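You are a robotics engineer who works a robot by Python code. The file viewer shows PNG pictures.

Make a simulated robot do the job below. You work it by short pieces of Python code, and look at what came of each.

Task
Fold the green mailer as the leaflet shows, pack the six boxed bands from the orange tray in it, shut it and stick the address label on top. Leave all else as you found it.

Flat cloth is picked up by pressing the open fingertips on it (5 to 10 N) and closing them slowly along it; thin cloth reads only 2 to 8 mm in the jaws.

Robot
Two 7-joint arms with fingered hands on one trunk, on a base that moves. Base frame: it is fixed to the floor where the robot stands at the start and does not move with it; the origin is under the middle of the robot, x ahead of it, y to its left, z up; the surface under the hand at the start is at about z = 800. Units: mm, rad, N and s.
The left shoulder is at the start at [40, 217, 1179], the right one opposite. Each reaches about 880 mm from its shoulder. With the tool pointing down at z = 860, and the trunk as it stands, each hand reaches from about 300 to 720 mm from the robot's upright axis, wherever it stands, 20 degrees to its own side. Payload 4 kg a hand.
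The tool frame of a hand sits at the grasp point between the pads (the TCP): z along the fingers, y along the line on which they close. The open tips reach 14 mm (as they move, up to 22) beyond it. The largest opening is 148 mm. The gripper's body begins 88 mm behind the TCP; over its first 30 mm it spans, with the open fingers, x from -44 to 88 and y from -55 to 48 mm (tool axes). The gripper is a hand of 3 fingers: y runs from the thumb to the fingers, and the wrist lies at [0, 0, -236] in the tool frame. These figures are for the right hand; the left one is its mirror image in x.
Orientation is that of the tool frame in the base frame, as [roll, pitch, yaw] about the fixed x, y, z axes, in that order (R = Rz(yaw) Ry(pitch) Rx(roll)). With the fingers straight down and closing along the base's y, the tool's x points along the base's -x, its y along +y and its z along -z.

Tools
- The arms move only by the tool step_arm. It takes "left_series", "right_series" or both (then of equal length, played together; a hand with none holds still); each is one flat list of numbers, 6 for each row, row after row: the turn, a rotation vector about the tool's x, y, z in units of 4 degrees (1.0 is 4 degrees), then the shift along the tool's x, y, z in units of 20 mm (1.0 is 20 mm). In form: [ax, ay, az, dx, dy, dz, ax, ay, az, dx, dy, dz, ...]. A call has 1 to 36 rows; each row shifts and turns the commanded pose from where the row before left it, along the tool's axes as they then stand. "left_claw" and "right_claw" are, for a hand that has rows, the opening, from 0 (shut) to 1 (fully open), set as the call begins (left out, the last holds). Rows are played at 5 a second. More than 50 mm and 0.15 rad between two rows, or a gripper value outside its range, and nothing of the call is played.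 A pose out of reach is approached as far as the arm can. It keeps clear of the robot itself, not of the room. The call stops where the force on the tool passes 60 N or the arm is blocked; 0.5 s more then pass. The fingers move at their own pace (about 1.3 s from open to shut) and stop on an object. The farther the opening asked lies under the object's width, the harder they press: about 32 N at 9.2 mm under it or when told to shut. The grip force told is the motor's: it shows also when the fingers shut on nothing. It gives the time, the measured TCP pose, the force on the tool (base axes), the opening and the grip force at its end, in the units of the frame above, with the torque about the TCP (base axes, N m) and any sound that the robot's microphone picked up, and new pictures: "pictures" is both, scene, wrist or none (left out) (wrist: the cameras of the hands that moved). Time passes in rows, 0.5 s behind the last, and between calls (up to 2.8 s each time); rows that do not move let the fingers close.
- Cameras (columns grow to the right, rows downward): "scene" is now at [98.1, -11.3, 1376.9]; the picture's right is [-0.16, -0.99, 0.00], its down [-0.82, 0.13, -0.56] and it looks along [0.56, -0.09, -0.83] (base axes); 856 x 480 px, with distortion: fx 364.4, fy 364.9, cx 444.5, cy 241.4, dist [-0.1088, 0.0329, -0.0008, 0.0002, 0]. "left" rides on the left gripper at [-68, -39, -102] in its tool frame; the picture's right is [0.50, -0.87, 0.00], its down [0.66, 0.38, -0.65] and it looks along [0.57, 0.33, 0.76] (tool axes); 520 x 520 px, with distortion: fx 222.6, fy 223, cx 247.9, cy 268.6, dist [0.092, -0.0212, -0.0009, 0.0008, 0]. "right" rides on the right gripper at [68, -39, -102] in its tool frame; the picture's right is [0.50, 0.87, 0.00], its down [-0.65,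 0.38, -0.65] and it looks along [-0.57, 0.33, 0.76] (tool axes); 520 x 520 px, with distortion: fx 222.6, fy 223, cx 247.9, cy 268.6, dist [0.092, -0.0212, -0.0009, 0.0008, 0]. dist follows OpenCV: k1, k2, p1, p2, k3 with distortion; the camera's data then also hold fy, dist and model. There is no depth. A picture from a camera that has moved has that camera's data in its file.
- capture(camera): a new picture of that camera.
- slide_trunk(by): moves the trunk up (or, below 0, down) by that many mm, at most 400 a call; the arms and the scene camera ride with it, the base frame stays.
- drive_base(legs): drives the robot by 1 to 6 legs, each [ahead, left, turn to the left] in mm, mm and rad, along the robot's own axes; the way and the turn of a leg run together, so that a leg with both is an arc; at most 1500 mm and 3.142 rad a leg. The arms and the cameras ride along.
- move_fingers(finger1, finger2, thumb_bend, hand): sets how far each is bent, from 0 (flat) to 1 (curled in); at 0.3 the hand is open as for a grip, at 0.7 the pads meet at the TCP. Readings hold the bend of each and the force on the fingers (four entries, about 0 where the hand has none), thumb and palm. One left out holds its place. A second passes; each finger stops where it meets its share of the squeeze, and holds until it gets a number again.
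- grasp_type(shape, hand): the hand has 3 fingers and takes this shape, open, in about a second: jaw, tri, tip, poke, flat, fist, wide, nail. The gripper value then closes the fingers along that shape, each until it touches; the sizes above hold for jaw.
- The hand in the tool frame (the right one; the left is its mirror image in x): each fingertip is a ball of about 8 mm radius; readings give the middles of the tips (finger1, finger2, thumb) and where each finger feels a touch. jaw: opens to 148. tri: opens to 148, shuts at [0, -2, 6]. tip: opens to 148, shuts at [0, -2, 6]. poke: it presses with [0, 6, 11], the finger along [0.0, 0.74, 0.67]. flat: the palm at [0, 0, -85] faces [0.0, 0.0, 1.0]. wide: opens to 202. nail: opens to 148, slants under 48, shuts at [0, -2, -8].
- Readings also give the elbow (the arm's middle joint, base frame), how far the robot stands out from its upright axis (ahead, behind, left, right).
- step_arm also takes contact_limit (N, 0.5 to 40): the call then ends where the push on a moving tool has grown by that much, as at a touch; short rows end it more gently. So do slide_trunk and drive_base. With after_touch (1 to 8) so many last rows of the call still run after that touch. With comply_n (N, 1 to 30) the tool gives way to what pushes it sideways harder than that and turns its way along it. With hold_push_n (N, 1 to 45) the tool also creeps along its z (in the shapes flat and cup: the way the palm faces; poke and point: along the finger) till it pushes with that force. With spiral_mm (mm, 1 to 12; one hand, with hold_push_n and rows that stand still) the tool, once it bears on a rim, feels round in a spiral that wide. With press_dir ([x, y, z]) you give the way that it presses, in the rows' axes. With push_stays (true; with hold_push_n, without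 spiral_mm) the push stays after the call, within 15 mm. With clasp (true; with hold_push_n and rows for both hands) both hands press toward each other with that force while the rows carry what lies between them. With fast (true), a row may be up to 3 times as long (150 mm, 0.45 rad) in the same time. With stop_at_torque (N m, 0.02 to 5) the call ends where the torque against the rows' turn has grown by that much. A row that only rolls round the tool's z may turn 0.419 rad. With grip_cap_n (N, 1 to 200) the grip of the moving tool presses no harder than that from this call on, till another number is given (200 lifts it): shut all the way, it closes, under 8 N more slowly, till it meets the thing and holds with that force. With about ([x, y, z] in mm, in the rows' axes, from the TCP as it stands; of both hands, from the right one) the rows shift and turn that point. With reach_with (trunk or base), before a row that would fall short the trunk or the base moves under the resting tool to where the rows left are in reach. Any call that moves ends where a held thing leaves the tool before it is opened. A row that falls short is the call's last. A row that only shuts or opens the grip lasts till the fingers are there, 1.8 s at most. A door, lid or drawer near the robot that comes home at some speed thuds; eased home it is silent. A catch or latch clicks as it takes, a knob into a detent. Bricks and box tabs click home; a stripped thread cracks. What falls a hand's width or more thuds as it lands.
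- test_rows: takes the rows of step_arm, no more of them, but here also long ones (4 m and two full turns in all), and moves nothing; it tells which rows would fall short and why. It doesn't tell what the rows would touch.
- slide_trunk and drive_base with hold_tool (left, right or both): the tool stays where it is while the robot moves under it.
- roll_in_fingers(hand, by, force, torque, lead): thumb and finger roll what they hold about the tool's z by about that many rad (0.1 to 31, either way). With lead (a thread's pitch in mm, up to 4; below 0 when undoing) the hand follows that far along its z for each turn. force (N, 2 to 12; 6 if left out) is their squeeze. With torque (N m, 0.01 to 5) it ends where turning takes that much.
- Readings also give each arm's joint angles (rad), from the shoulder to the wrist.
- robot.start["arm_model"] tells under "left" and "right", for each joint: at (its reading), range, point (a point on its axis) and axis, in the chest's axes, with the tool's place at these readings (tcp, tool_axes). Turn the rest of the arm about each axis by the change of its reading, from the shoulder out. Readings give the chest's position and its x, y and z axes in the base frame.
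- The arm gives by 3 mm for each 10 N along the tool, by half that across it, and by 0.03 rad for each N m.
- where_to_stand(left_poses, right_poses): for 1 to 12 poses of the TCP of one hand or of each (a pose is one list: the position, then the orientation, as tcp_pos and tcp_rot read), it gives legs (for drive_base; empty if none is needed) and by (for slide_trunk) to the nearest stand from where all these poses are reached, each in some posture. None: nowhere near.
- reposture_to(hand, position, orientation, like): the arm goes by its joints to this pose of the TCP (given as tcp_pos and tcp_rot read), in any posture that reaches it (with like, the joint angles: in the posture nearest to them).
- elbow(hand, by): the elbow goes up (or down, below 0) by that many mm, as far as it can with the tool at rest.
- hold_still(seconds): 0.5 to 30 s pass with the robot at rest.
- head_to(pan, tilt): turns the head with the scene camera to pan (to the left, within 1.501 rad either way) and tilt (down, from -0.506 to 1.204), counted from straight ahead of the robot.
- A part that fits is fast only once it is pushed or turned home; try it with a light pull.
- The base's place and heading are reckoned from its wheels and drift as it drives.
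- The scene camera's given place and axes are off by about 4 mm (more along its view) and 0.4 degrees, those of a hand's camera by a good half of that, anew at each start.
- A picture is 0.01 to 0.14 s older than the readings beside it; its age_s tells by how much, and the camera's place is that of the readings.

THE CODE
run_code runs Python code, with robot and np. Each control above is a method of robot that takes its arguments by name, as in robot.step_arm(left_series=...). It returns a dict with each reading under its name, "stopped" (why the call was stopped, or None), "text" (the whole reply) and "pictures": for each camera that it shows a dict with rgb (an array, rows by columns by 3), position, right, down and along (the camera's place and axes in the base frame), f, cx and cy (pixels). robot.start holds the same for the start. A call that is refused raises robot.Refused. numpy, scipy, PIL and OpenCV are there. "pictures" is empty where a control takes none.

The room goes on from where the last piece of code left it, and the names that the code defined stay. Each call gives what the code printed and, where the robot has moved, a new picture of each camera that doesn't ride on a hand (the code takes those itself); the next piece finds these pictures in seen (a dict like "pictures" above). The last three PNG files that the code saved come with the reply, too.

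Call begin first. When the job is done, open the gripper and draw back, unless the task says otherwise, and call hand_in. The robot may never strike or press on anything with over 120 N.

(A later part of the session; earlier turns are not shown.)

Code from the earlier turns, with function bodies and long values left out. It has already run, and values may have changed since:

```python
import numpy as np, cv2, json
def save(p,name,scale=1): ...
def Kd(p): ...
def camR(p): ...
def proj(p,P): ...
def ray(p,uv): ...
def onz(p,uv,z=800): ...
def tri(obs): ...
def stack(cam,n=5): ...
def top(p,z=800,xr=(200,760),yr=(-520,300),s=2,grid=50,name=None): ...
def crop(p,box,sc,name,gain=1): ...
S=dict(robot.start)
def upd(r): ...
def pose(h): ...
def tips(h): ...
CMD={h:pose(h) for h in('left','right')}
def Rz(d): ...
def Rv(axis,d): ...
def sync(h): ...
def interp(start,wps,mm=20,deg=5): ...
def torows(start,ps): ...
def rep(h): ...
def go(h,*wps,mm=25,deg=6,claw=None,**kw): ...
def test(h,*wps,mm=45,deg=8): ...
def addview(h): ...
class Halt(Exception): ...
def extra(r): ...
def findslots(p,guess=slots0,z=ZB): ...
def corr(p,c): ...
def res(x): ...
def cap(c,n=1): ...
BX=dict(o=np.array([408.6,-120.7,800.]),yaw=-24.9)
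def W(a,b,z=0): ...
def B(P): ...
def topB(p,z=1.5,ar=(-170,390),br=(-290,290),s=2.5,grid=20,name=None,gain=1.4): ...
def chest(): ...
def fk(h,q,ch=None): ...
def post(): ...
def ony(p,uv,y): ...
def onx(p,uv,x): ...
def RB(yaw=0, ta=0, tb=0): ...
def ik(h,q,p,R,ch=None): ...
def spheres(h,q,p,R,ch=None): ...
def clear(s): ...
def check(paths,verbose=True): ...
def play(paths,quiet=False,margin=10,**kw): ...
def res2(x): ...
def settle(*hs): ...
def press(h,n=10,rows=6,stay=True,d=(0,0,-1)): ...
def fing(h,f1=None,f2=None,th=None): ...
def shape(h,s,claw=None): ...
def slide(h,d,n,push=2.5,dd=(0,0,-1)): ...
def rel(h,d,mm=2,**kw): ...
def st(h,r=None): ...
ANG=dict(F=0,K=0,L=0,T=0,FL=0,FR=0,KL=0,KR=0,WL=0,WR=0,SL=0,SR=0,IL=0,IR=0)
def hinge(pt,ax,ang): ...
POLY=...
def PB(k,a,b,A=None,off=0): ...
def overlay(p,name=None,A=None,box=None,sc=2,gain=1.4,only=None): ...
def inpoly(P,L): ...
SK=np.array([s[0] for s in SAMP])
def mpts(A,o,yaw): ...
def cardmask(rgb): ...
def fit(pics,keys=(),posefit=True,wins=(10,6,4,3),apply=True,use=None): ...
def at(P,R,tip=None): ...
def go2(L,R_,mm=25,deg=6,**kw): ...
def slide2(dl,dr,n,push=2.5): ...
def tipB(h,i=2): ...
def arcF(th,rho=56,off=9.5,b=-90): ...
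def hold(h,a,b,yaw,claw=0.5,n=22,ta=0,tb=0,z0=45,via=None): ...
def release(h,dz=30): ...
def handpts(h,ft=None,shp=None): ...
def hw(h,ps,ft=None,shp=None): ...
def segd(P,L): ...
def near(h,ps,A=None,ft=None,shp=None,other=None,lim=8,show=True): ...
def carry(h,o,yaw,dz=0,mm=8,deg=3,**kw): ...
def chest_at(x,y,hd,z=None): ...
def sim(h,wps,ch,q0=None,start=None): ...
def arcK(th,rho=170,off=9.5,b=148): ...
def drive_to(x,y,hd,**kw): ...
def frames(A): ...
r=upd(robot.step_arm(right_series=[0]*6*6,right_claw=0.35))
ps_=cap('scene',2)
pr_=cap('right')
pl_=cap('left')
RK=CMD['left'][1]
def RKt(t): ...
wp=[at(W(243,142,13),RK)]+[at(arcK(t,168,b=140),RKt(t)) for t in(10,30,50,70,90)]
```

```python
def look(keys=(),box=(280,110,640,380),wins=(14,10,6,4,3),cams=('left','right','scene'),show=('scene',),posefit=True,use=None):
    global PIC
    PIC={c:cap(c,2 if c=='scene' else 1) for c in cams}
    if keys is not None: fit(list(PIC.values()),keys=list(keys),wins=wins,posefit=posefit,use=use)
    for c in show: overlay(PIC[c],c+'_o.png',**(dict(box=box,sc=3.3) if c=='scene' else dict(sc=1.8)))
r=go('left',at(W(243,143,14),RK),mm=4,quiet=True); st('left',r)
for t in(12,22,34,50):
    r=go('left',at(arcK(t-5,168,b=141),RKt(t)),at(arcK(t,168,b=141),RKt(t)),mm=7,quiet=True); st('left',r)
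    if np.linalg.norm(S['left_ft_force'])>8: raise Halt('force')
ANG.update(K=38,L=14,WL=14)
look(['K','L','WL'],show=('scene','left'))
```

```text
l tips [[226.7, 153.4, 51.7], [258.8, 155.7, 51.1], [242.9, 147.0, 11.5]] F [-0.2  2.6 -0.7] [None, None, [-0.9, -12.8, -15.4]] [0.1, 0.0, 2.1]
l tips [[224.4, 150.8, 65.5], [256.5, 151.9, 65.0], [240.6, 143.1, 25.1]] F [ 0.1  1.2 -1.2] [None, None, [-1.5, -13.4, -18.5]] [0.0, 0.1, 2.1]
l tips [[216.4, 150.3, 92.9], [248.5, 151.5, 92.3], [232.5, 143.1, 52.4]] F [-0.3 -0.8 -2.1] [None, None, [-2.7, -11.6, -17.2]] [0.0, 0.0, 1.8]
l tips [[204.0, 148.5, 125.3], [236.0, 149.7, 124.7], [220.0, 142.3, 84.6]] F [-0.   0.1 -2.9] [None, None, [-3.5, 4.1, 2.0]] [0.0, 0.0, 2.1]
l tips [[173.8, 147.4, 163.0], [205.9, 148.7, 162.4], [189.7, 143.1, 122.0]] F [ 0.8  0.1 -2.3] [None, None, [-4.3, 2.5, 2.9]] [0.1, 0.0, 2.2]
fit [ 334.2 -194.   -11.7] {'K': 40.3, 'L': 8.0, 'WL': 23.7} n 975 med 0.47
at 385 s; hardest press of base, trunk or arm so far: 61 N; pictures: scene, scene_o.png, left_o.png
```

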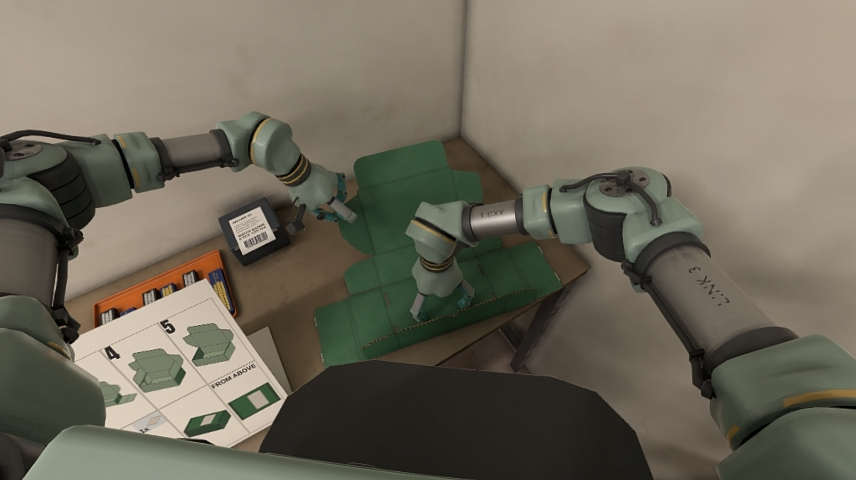

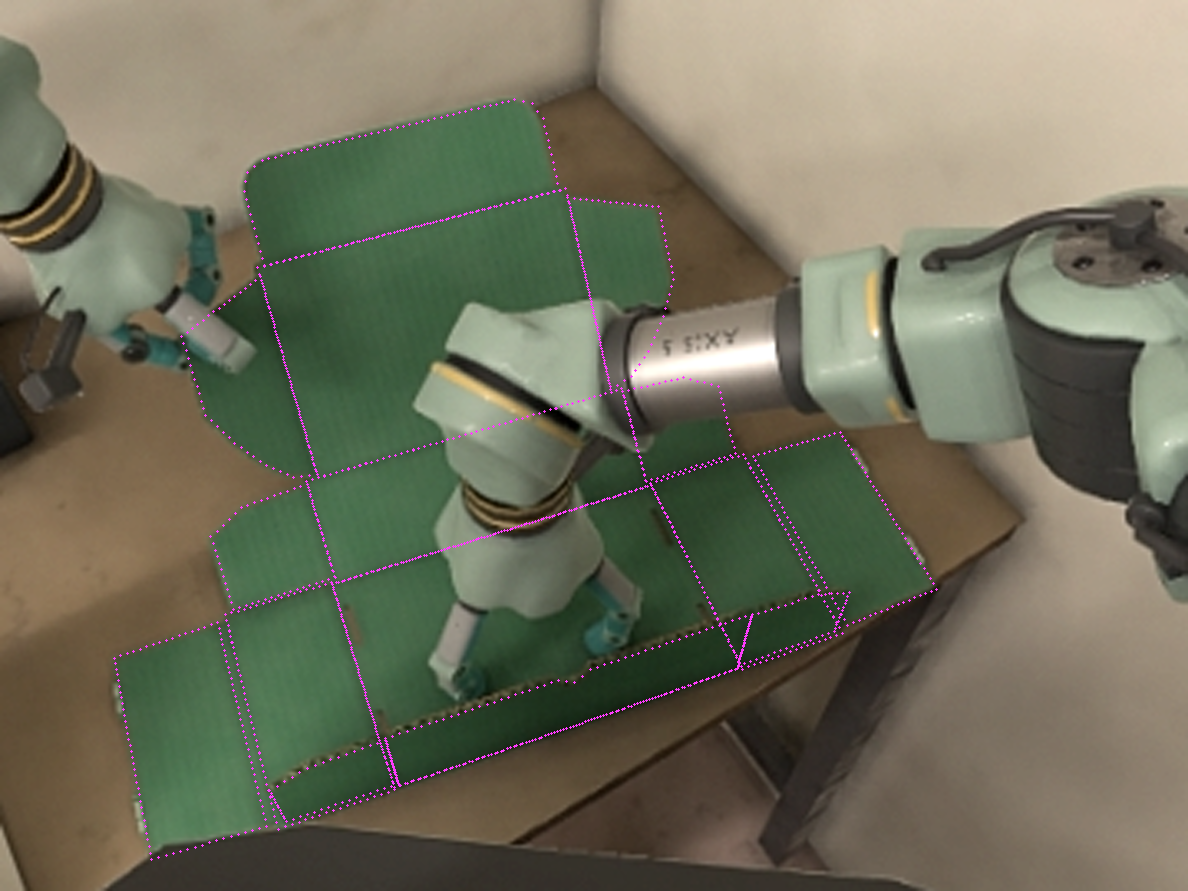

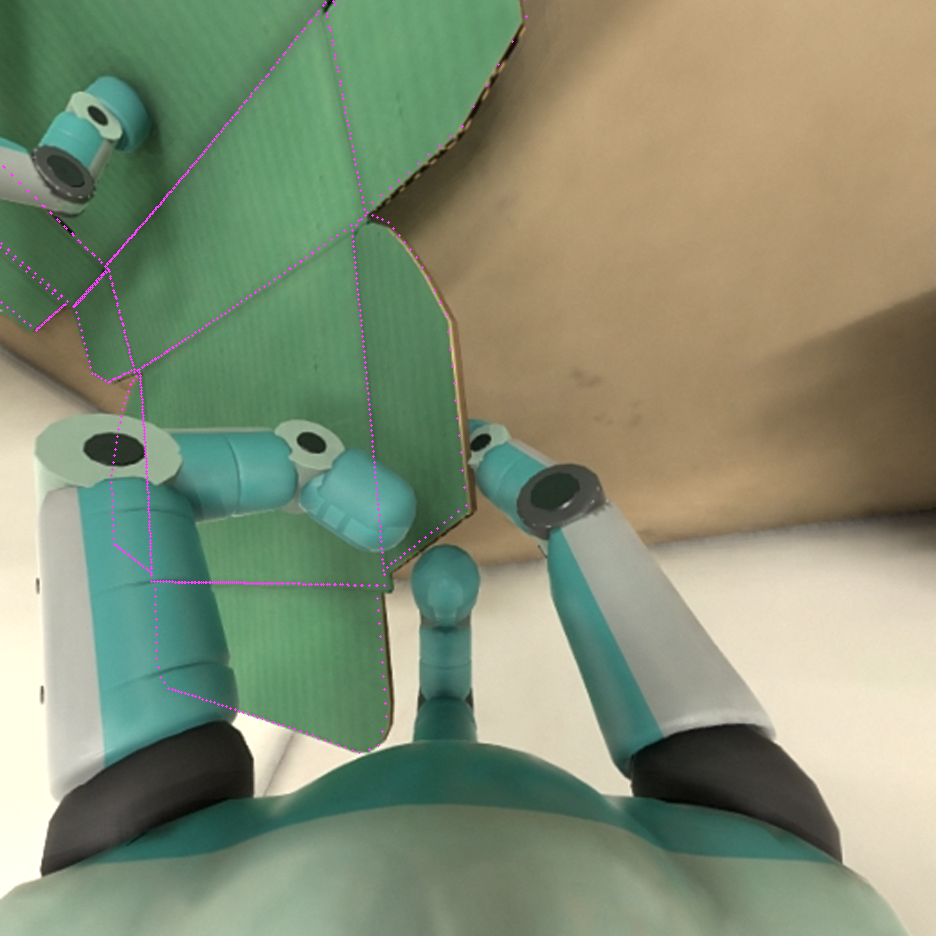

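```python
for t in(64,78,92):
    r=go('left',at(arcK(t-7,168,b=140),RKt(t)),at(arcK(t,168,b=140),RKt(t)),mm=7,quiet=True); st('left',r)
    if np.linalg.norm(S['left_ft_force'])>8: raise Halt('force')
ANG.update(K=82,L=10,WL=22)
look(['K','L','WL'],show=('scene','left')); st('right'); post()
```

```text
l tips [[139.1, 144.5, 187.2], [171.2, 145.6, 187.0], [155.4, 141.7, 146.2]] F [ 0.4  1.  -2.2] [None, None, [-4.6, 3.3, 4.1]] [0.0, 0.1, 2.6]
l tips [[100.7, 143.1, 203.6], [132.8, 144.4, 203.2], [115.9, 140.8, 163.1]] F [ 1.   1.2 -0.6] [None, None, [-6.3, 4.5, 5.4]] [0.1, 0.1, 2.1]
l tips [[60.9, 141.4, 208.8], [93.0, 142.7, 208.6], [76.5, 141.5, 168.0]] F [ 1.9  0.9 -0.3] [None, None, [-5.7, 3.7, 7.1]] [0.1, 0.0, 1.7]
fit [ 334.  -194.3  -11.8] {'K': 82.4, 'L': 7.5, 'WL': 24.2} n 1151 med 0.45
r tips [[-26.0, -33.6, 11.5], [-26.7, 50.0, 12.8], [45.8, 7.9, 11.5]] F [-0.9 -1.6 22.6]  [11.9, 10.4, 0.1]
left [438.6, -69.6, 974.2] elb [472.2, 254.7, 1294.6] [1.541, 0.899, -1.897, 1.986, -2.065, 1.187, 2.815]
right [333.5, -185.5, 817.7] elb [138.5, -336.8, 1192.3] [1.274, -0.019, -2.019, 1.304, -2.115, 1.274, 0.625]
[540.0, 276.0, 559.0, 278.0] [-481.0, 25.0] [-53.5, 39.8, -0.658]
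at 391 s; hardest press of base, trunk or arm so far: 61 N; pictures: scene, scene_o.png, left_o.png
```

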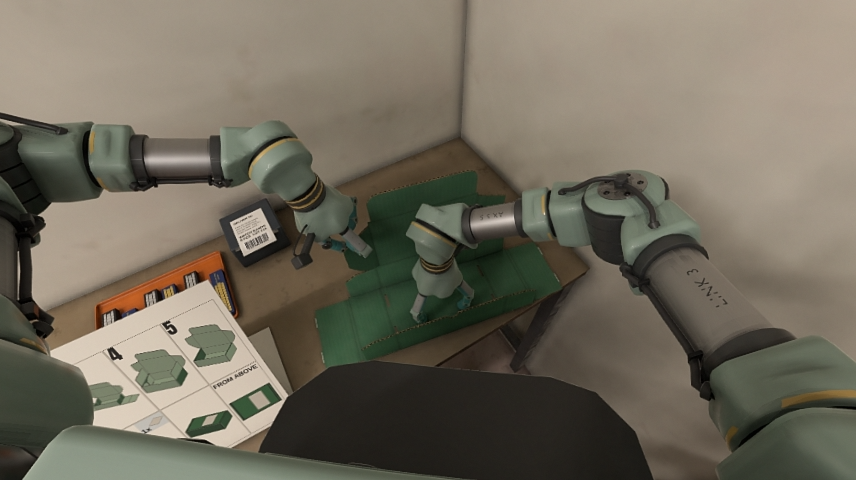

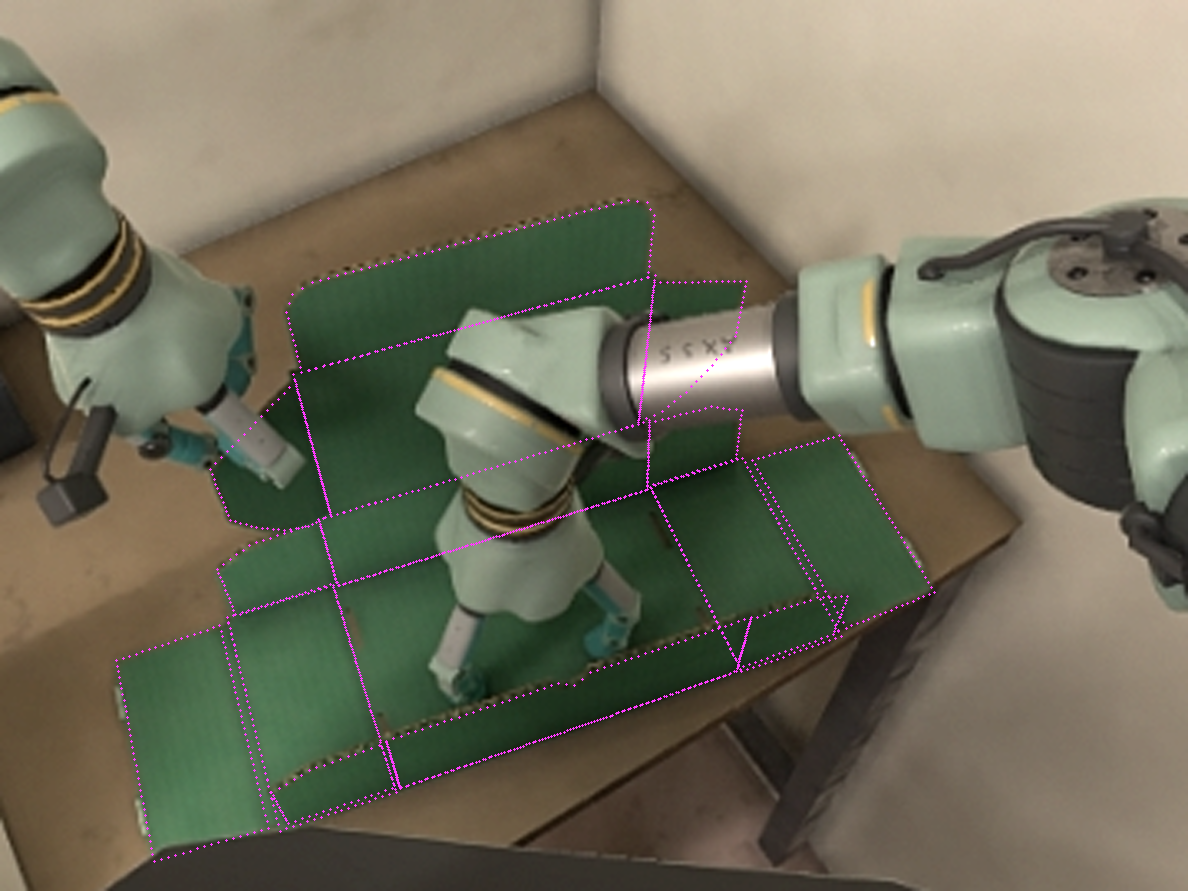

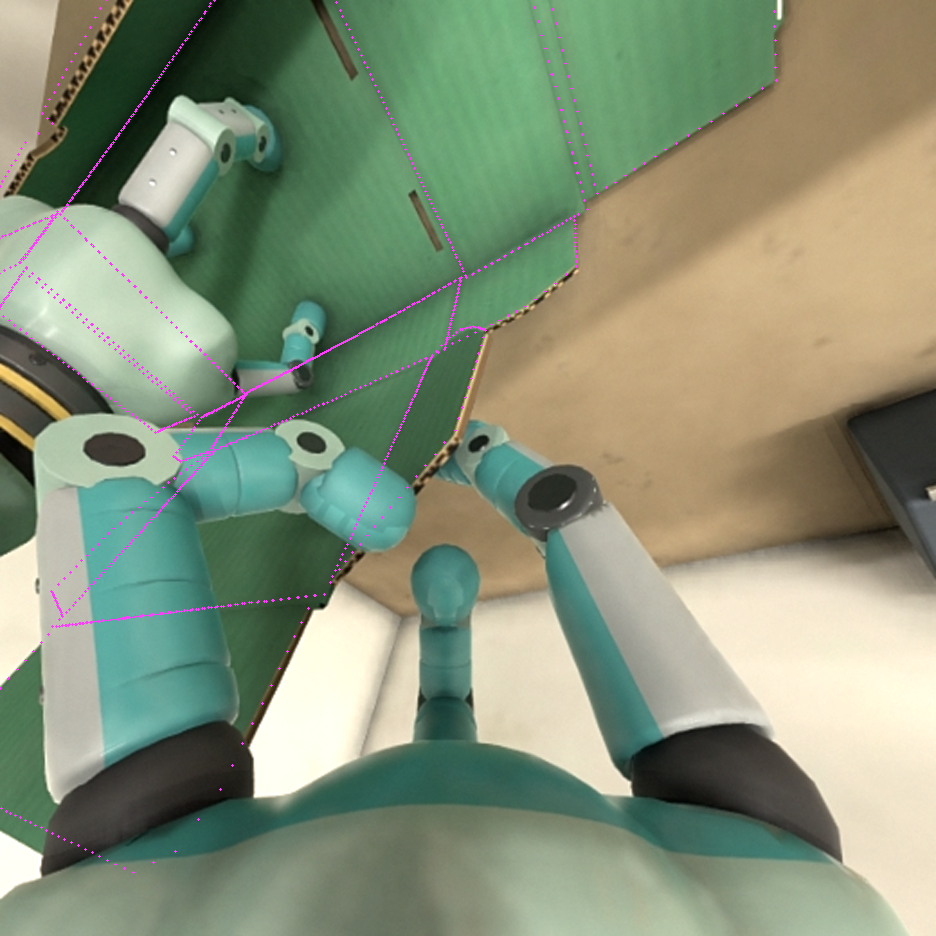

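```python
r=go('left',*[at(arcK(t,168,b=140),RKt(t)) for t in(80,68,58,50)],mm=10,quiet=True); st('left',r)
ANG.update(K=48,L=0,WL=8); look(['K','L','WL'],show=())
release('right',20)
wp=[(W(-5,-100,45),RB(45)),(W(0,-212,40),RB(0))]
for w in interp(CMD['right'],wp,50,20): near('right',w)
test('right',*wp,W(0,-212,14)); check({'right':interp(CMD['right'],wp+[(W(0,-212,14),None)])})
```

```text
l tips [[172.0, 146.7, 162.4], [204.1, 148.0, 162.0], [187.5, 142.3, 121.8]] F [ 0.2  0.5 -0.5] None [0.0, 0.0, 0.1]
fit [ 333.7 -193.8  -11.8] {'K': 47.7, 'L': 1.2, 'WL': 16.1} n 952 med 0.44
r tips [[-27.8, -33.8, 21.4], [-28.1, 50.3, 22.2], [45.6, 9.4, 21.8]] F [-0.8 -0.1 -0.4] None [0.0, 0.0, 0.0]
{}
{'1m-F': 6}
{'1m-F': 2, '1m-FR': 3}
{'1m-FR': 2}
{'1m-FR': 6}
{}
TEST 13 every row is in reach
right fingertips at the last pose, as now bent (base frame): [[254.0, -368.0, 807.0], [336.0, -386.0, 808.0], [280.0, -449.0, 807.0]]
at 396 s; hardest press of base, trunk or arm so far: 61 N; pictures: scene
```

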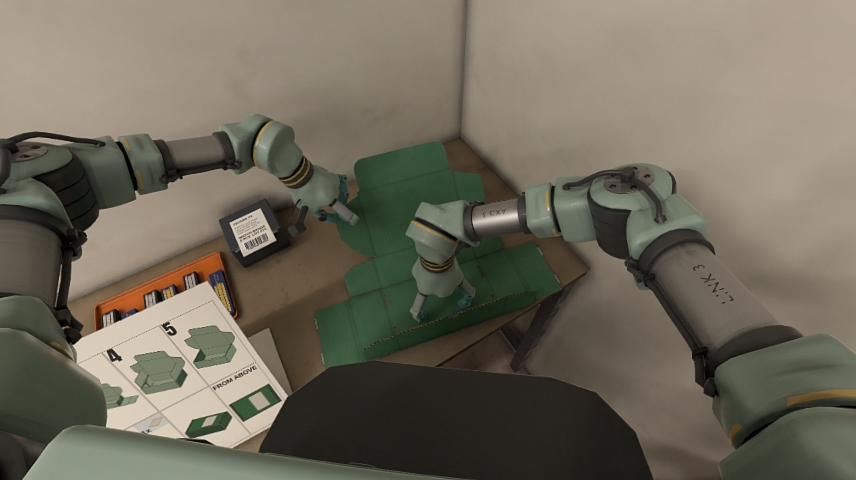

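```python
go('right',(W(5,-20,50),RB(90)),(W(8,-100,50),RB(45)),(W(3,-212,45),RB(0)),claw=0.45,mm=15)
hold('right',3,-212,0,claw=0.45,n=26,z0=40)
for t in(110,125,137): print(t,end=' ');near('left',at(arcK(t,166,b=138),RKt(t)),{'K':t-11,'L':9,'WL':25})
wp=[at(arcK(t,166,b=138),RKt(t)) for t in(60,75,90,105,120,137)]
test('left',*wp);check({'left':interp(CMD['left'],wp)})
```

```text
r t=400.3 p=[ 293.6 -400.8  845.2] err=[0.2 1.2 0.2] 0.3deg F=[0.1, -0.6, 0.6] ff=[0.0, 0.0, 0.0, 0.0, 0.0, 0.0] w=67.1 elb=[35.0, -440.5, 1195.9]
  >> stopped in row 7 (right hand): the force on the tool changed by as much as was asked; the commanded pose now lies on the row's line, as far along as the tool got
r t=405.6 p=[ 295.  -403.2  818.1] err=[ 2.  -1.2  1. ] 0.0deg F=[-4.3, 0.4, 27.7] ff=[13.2, 8.7, 0.0, 0.1, 5.9, 0.1] w=65.2 elb=[43.6, -428.8, 1174.7]
r tips [[-31.4, -192.9, 12.6], [40.9, -193.1, 12.0], [4.6, -254.4, 12.1]] F [-4.3 -0.5 27.7] [[35.8, 21.2, 14.9], [-36.5, 18.6, 15.3], [-0.3, -45.5, 16.2]] [13.2, 8.7, 5.9]
110 {'tT-WL': -1, 'td-WL': 1, '1d-WL': 3, '1T-WL': 5}
125 {'tT-WL': -2, 'td-WL': 1, '1d-WL': 3, '1m-WL': 4}
137 {'tT-WL': -2, 'td-WL': 1, '1m-WL': 3, '1d-WL': 5}
TEST 7 every row is in reach
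left fingertips at the last pose, as now bent (base frame): [[306.0, -46.0, 959.0], [337.0, -51.0, 959.0], [322.0, -49.0, 919.0]]
  clear: {'lleaf': (20, 16)}
at 406 s; hardest press of base, trunk or arm so far: 61 N; pictures: scene
```

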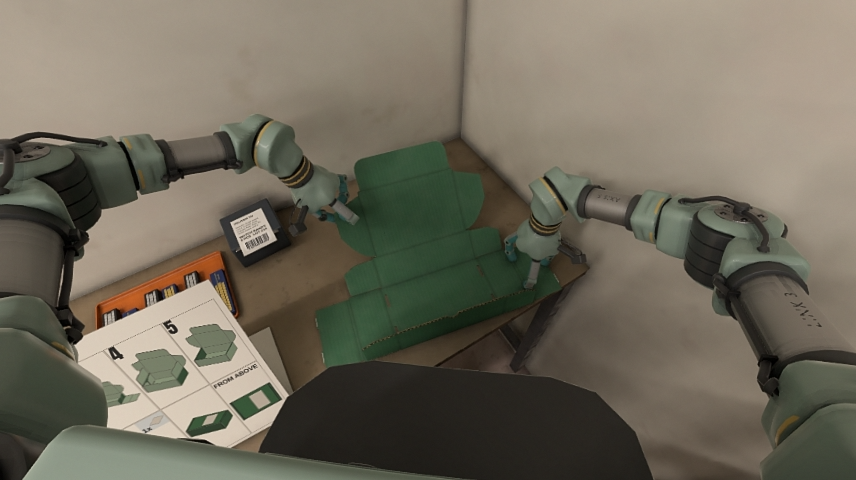

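```python
r=upd(robot.elbow(hand='left',by=70)); extra(r); post()
for t in(68,90,105,120):
    r=go('left',at(arcK(t-8,166,b=139),RKt(t)),at(arcK(t,166,b=139),RKt(t)),mm=8,quiet=True); st('left',r)
    if np.linalg.norm(S['left_ft_force'])>8: raise Halt('force')
ANG.update(K=110,L=8,WL=25)
look(['K','L','WL'],show=('scene','right')); st('right'); post()
```

```text
left [547.0, -90.7, 928.1] elb [474.7, 190.2, 1326.3] [1.686, 0.712, -2.367, 1.468, -1.239, 0.656, 2.272]
right [294.6, -403.6, 817.6] elb [42.5, -428.9, 1177.2] [1.187, 0.354, -1.754, 1.138, -2.157, 1.344, 1.599]
[632.0, 276.0, 521.0, 389.0] [-482.0, 24.0] [-53.6, 39.8, -0.658]
l tips [[129.3, 143.7, 191.9], [161.4, 145.0, 191.5], [144.9, 141.4, 151.1]] F [ 1.   0.8 -0.5] [None, None, [-6.1, 2.7, 4.5]] [0.1, 0.0, 0.5]
l tips [[67.5, 142.0, 205.7], [99.6, 143.3, 205.3], [83.9, 144.1, 165.4]] F [ 2.   1.1 -0.5] [None, None, [-6.2, 2.7, 6.2]] [0.0, 0.0, 1.2]
l tips [[23.2, 141.8, 201.2], [56.0, 143.1, 202.9], [39.2, 141.7, 162.9]] F [0.9 1.6 0.4] [[-13.6, 13.2, -24.5], None, [-5.5, 1.7, 13.3]] [1.6, 0.0, 2.4]
l tips [[-15.2, 140.8, 187.0], [16.3, 141.6, 187.2], [-0.5, 140.3, 147.3]] F [1.6 1.6 0.1] [None, None, [-3.9, 0.6, 14.9]] [0.0, 0.1, 2.0]
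fit [ 338.6 -196.1  -11.7] {'K': 105.1, 'L': 16.0, 'WL': 32.5} n 1576 med 0.89
r tips [[-37.1, -190.6, 12.4], [36.1, -190.3, 12.5], [-0.9, -254.0, 11.3]] F [-3.6 -1.4 25.8]  [13.3, 9.4, 3.7]
left [362.7, -54.7, 952.9] elb [464.6, 259.5, 1249.7] [1.29, 0.897, -1.735, 2.203, -2.389, 1.34, 3.023]
right [295.5, -403.6, 817.9] elb [43.5, -422.5, 1179.6] [1.171, 0.34, -1.758, 1.098, -2.14, 1.318, 1.583]
[609.0, 276.0, 553.0, 384.0] [-494.0, 11.0] [-53.5, 39.8, -0.658]
at 416 s; hardest press of base, trunk or arm so far: 61 N; pictures: scene, scene_o.png, right_o.png
```

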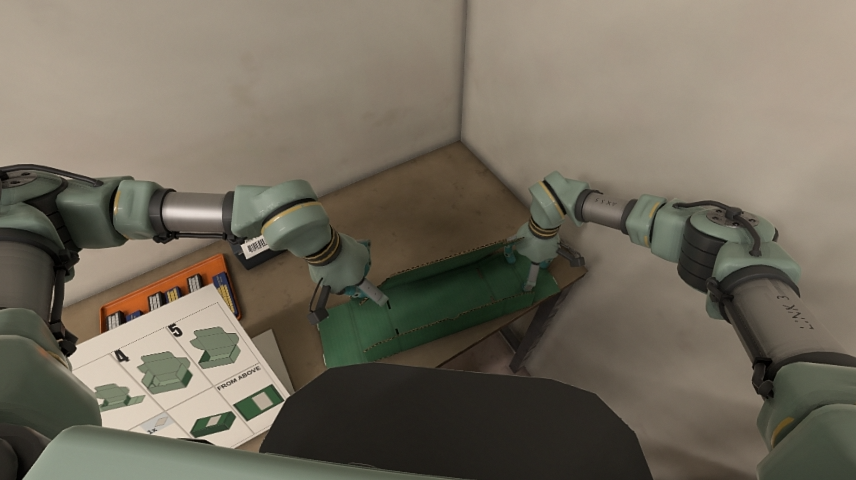

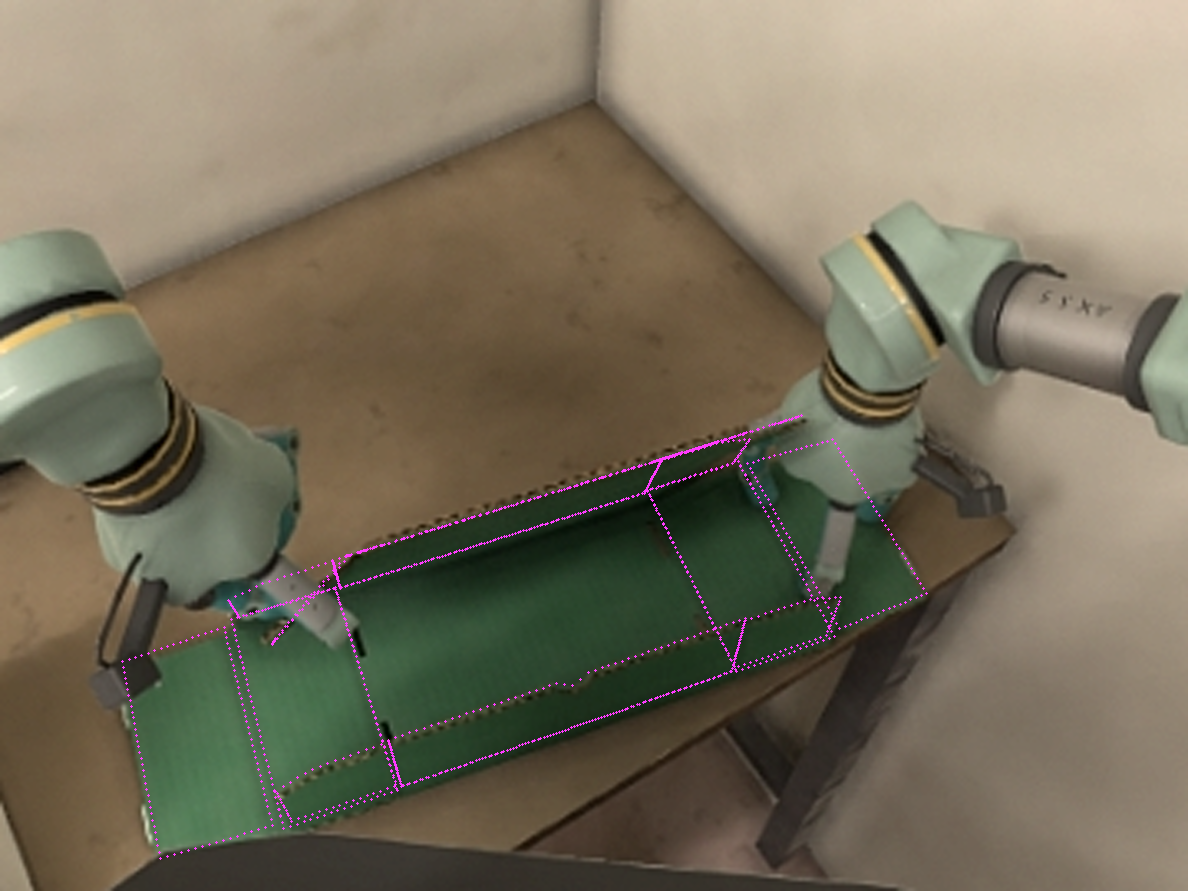

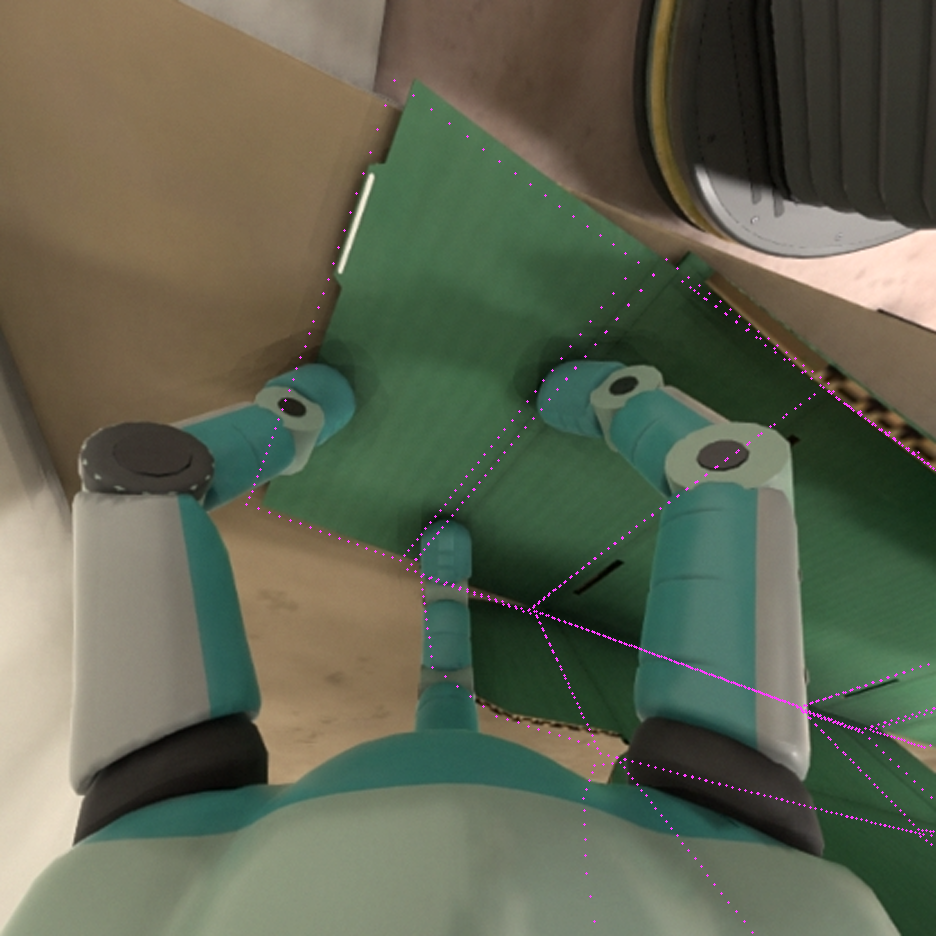

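```python
BX['o']=np.array([334.5,-194,800.])
for t,ps_ in((130,168),(140,160)):
    r=go('left',at(arcK(t,164,b=138),RB(ps_,0,13)),mm=7,deg=3,quiet=True); st('left',r)
    if np.linalg.norm(S['left_ft_force'])>8: raise Halt('force')
ANG.update(K=126,L=12,WL=30)
look(['K','L','WL','Q'],show=('scene',),apply=True) if False else look(['K','L','WL'],show=('scene',),posefit=False)
r=upd(robot.hold_still(seconds=2)); st('left',r)
r=go('left',*[at(arcK(t,166,b=140),RB(160,0,13)) for t in(128,115,102,90,80)],mm=10,quiet=True); st('left',r)
ANG.update(K=90,L=2,WL=18)
look(['K','L','WL'],show=('right',)); overlay(PIC['scene'],'c.png',box=(280,110,640,380),sc=3.3)
```

```text
l tips [[-40.7, 142.8, 170.8], [-9.7, 136.3, 172.3], [-24.4, 138.8, 131.6]] F [2. 1. 1.] [None, None, [-5.0, 0.8, 15.2]] [0.0, 0.1, 1.9]
l tips [[-62.8, 144.6, 151.2], [-33.1, 133.9, 153.8], [-45.8, 138.4, 112.6]] F [2.  0.9 1.1] [None, None, [-5.0, 0.8, 14.6]] [0.0, 0.0, 1.9]
fit [ 333.3 -194.   -10.7] {'K': 119.5, 'L': 25.6, 'WL': 27.4} n 1270 med 0.59
l tips [[-59.0, 146.0, 151.4], [-29.5, 134.7, 154.0], [-42.3, 139.5, 112.8]] F [0.8 1.2 0.9] [None, None, [-5.7, 0.9, 15.1]] [0.1, 0.0, 1.5]
l tips [[97.0, 147.8, 203.4], [127.4, 137.2, 204.8], [114.5, 141.6, 163.6]] F [0.8 1.  4.9] [[-15.4, 9.7, -26.0], None, None] [4.6, 0.1, 0.0]
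fit [ 332.8 -192.6  -10.8] {'K': 80.4, 'L': 15.6, 'WL': 1.1} n 1067 med 0.5
at 425 s; hardest press of base, trunk or arm so far: 61 N; pictures: scene, scene_o.png, right_o.png, c.png
```

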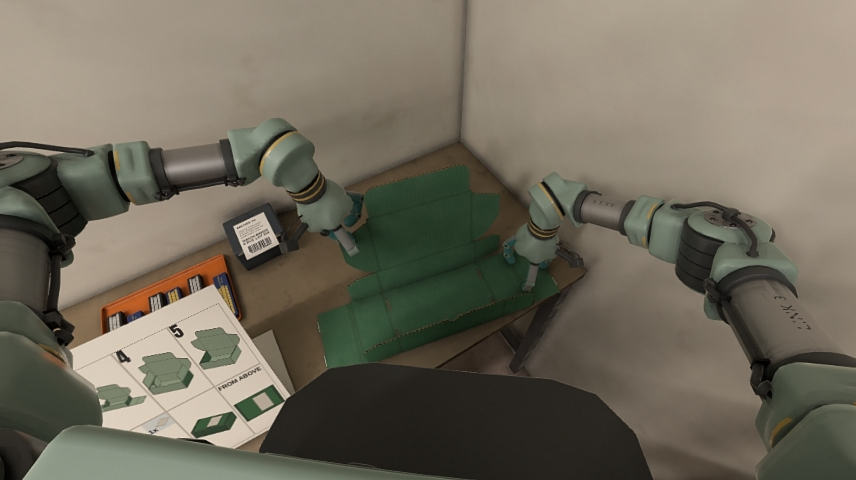

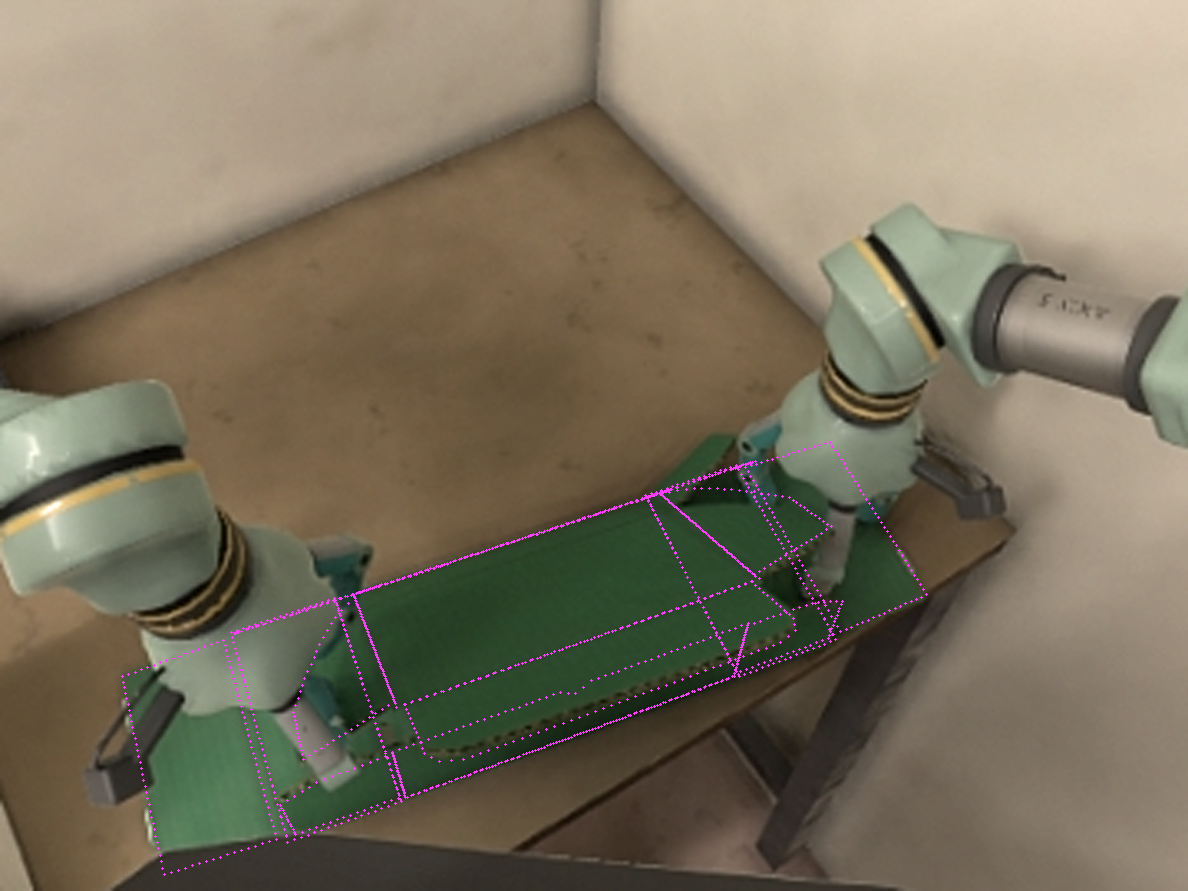

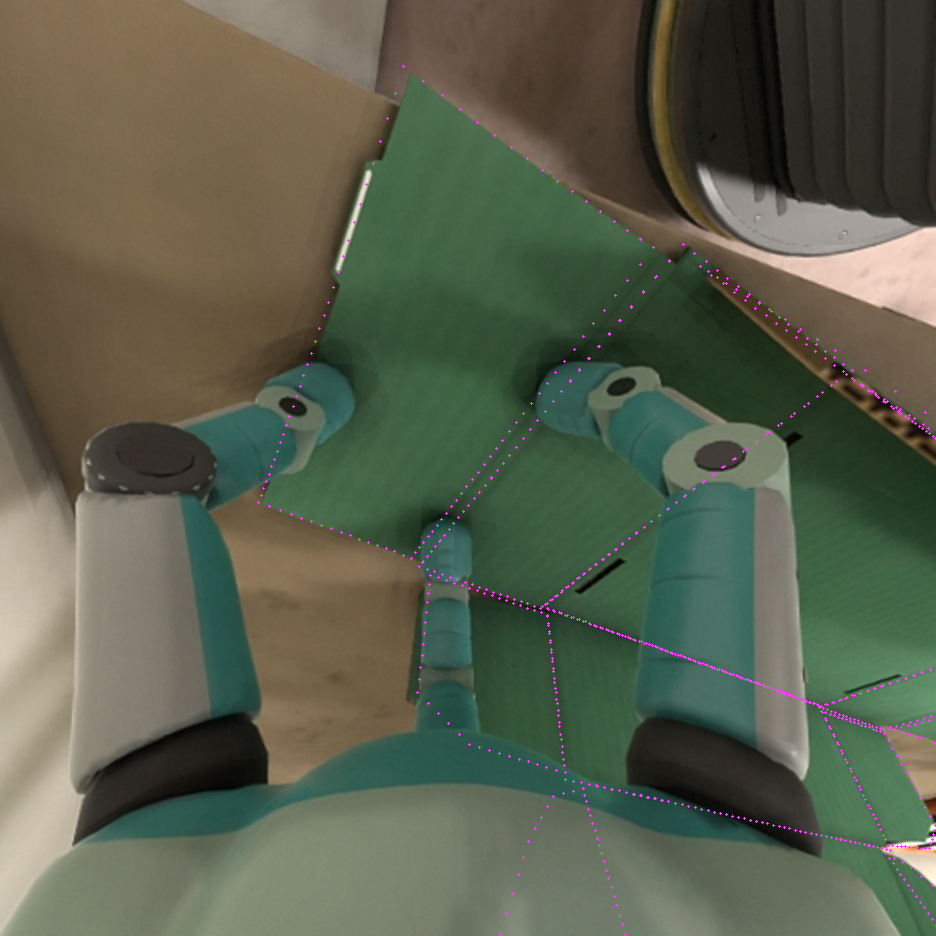

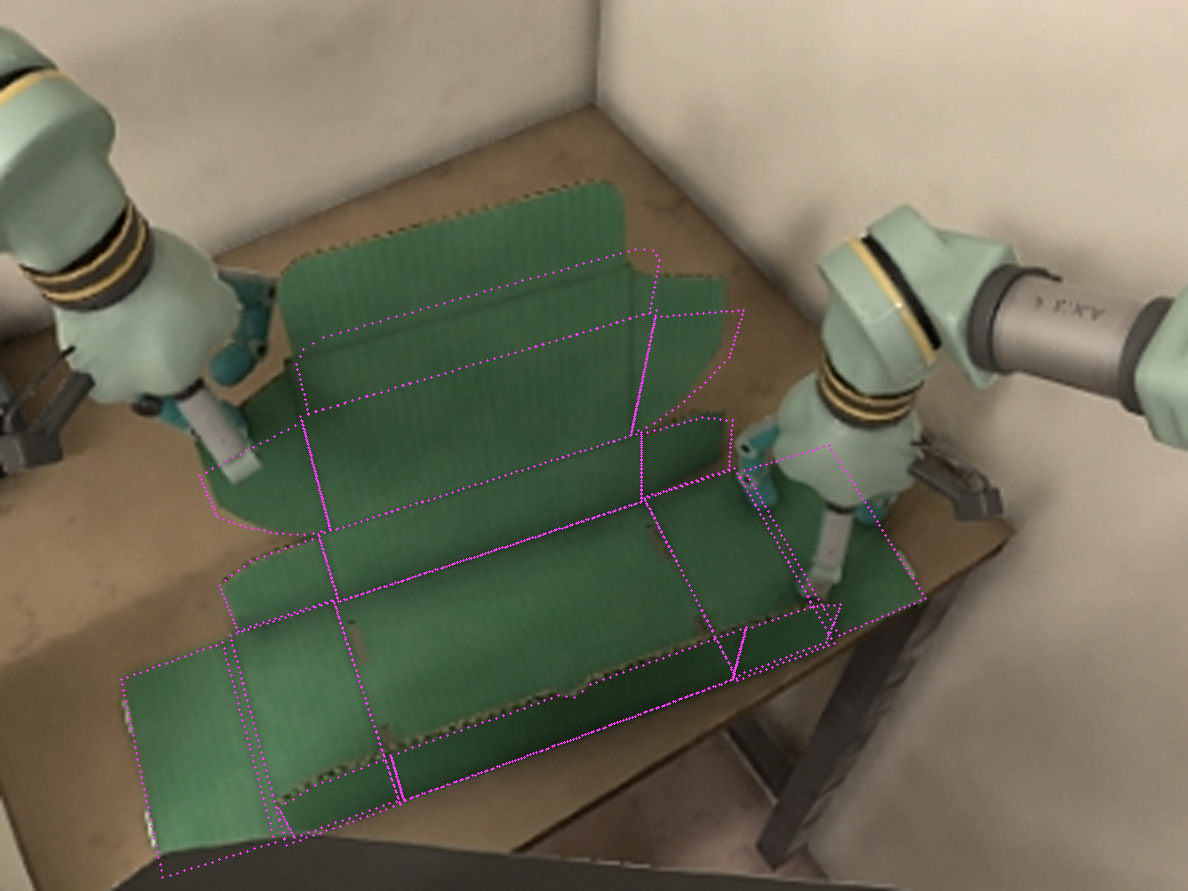

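```python
r=rel('left',(0,25,22),mm=5)
rel('left',(0,35,10),mm=10)
def visible(p,P,M,o,yaw,margin=3):
    uv=proj(p,P); H,Wd=p['rgb'].shape[:2]; ok=(uv[:,0]>margin)&(uv[:,1]>margin)&(uv[:,0]<Wd-margin)&(uv[:,1]<H-margin)
    c=(p['position']-o)@Rz(yaw); Pb=(P-o)@Rz(yaw)
    for k,L in POLY.items():
        Mi=np.linalg.inv(M[k]); cl=(Mi@np.r_[c,1])[:3]; Pl=Pb@Mi[:3,:3].T+Mi[:3,3]
        s=(1-cl[2])/(Pl[:,2]-cl[2]+1e-9); Q=cl+(Pl-cl)*s[:,None]
        ok&=~((s>0)&((1-s)*np.linalg.norm(Pl-cl,axis=1)>4)&inpoly(Q,L)&(SK!=k))
    return uv,ok
def edgemap(p):
    if 'em' not in p:
        im=cv2.GaussianBlur(np.log(p['rgb'].astype(np.float32)+12),(0,0),0.8); d=im[...,1]-im[...,0]; mk=cv2.dilate(cardmask(p['rgb']).astype(np.uint8),np.ones((5,5),np.uint8))
        J=np.zeros(im.shape[:2]+(3,),np.float32)
        for ch,w in((d,3.),(im.mean(2),1.)):
            gx,gy=cv2.Sobel(ch,cv2.CV_32F,1,0)/8*w,cv2.Sobel(ch,cv2.CV_32F,0,1)/8*w; J+=np.dstack([gx*gx,gx*gy,gy*gy])
        p['em']=cv2.GaussianBlur(J*mk[...,None],(0,0),1.2)
    return p['em']
def score(pics,A,use=None):
    P,D,M=mpts(A,BX['o'],BX['yaw']); tot=0
    for p in pics:
        uv,ok=visible(p,P,M,BX['o'],BX['yaw'])
        if use is not None: ok&=np.isin(SK,use)
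        t=proj(p,P+D)-uv; tl=np.linalg.norm(t,axis=1)+1e-9; n=np.c_[-t[:,1],t[:,0]]/tl[:,None]
        J=edgemap(p)[uv[ok,1].round().astype(int),uv[ok,0].round().astype(int)]; n=n[ok]
        e=J[:,0]*n[:,0]**2+2*J[:,1]*n[:,0]*n[:,1]+J[:,2]*n[:,1]**2
        tot+=(np.minimum(np.sqrt(np.maximum(e,0)),0.12)*np.minimum(1,tl[ok]/.4)).sum()
    return tot
def scan(key,lo,hi,use=None,step=1.5,pics=None):
    pics=pics or list(PIC.values()); vs=np.arange(lo,hi+.1,step); use=use or {'L':['L','T'],'K':['K']}.get(key,[key])
    sc=np.array([score(pics,{**ANG,key:v},use) for v in vs]); i=sc.argmax(); ANG[key]=float(vs[i])
    print('scan',key,vs[i],'peak',sc[i].round(1),'median',np.median(sc).round(1))
look(None,show=())
scan('K',60,110,['K','KL','KR']); scan('L',-30,30); scan('WL',-10,50); scan('F',70,110,['F','FL','FR'])
fit(list(PIC.values()),['K','L','WL','F'],wins=(5,4,3))
overlay(PIC['scene'],'c.png',box=(280,110,640,380),sc=3.3);overlay(PIC['left'],'a.png',sc=1.8)
```

```text
l tips [[94.6, 171.2, 221.6], [125.1, 161.1, 225.7], [112.3, 165.5, 184.5]] F [ 0.   0.  -0.5] None [0.0, 0.0, 0.1]
l tips [[94.2, 206.5, 230.4], [124.7, 196.4, 234.5], [111.9, 200.8, 193.3]] F [-1.1 -0.9  0.2] None [0.0, 0.0, 0.0]
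scan K 81.0 peak 31.3 median 25.4
scan L 1.5 peak 19.8 median 10.0
scan WL 15.5 peak 9.9 median 7.7
scan F 95.5 peak 36.3 median 26.5
fit [ 333.1 -192.9  -11. ] {'K': 83.7, 'L': -0.8, 'WL': 11.9, 'F': 96.3} n 1328 med 0.48
at 428 s; hardest press of base, trunk or arm so far: 61 N; pictures: scene, c.png, a.png
```

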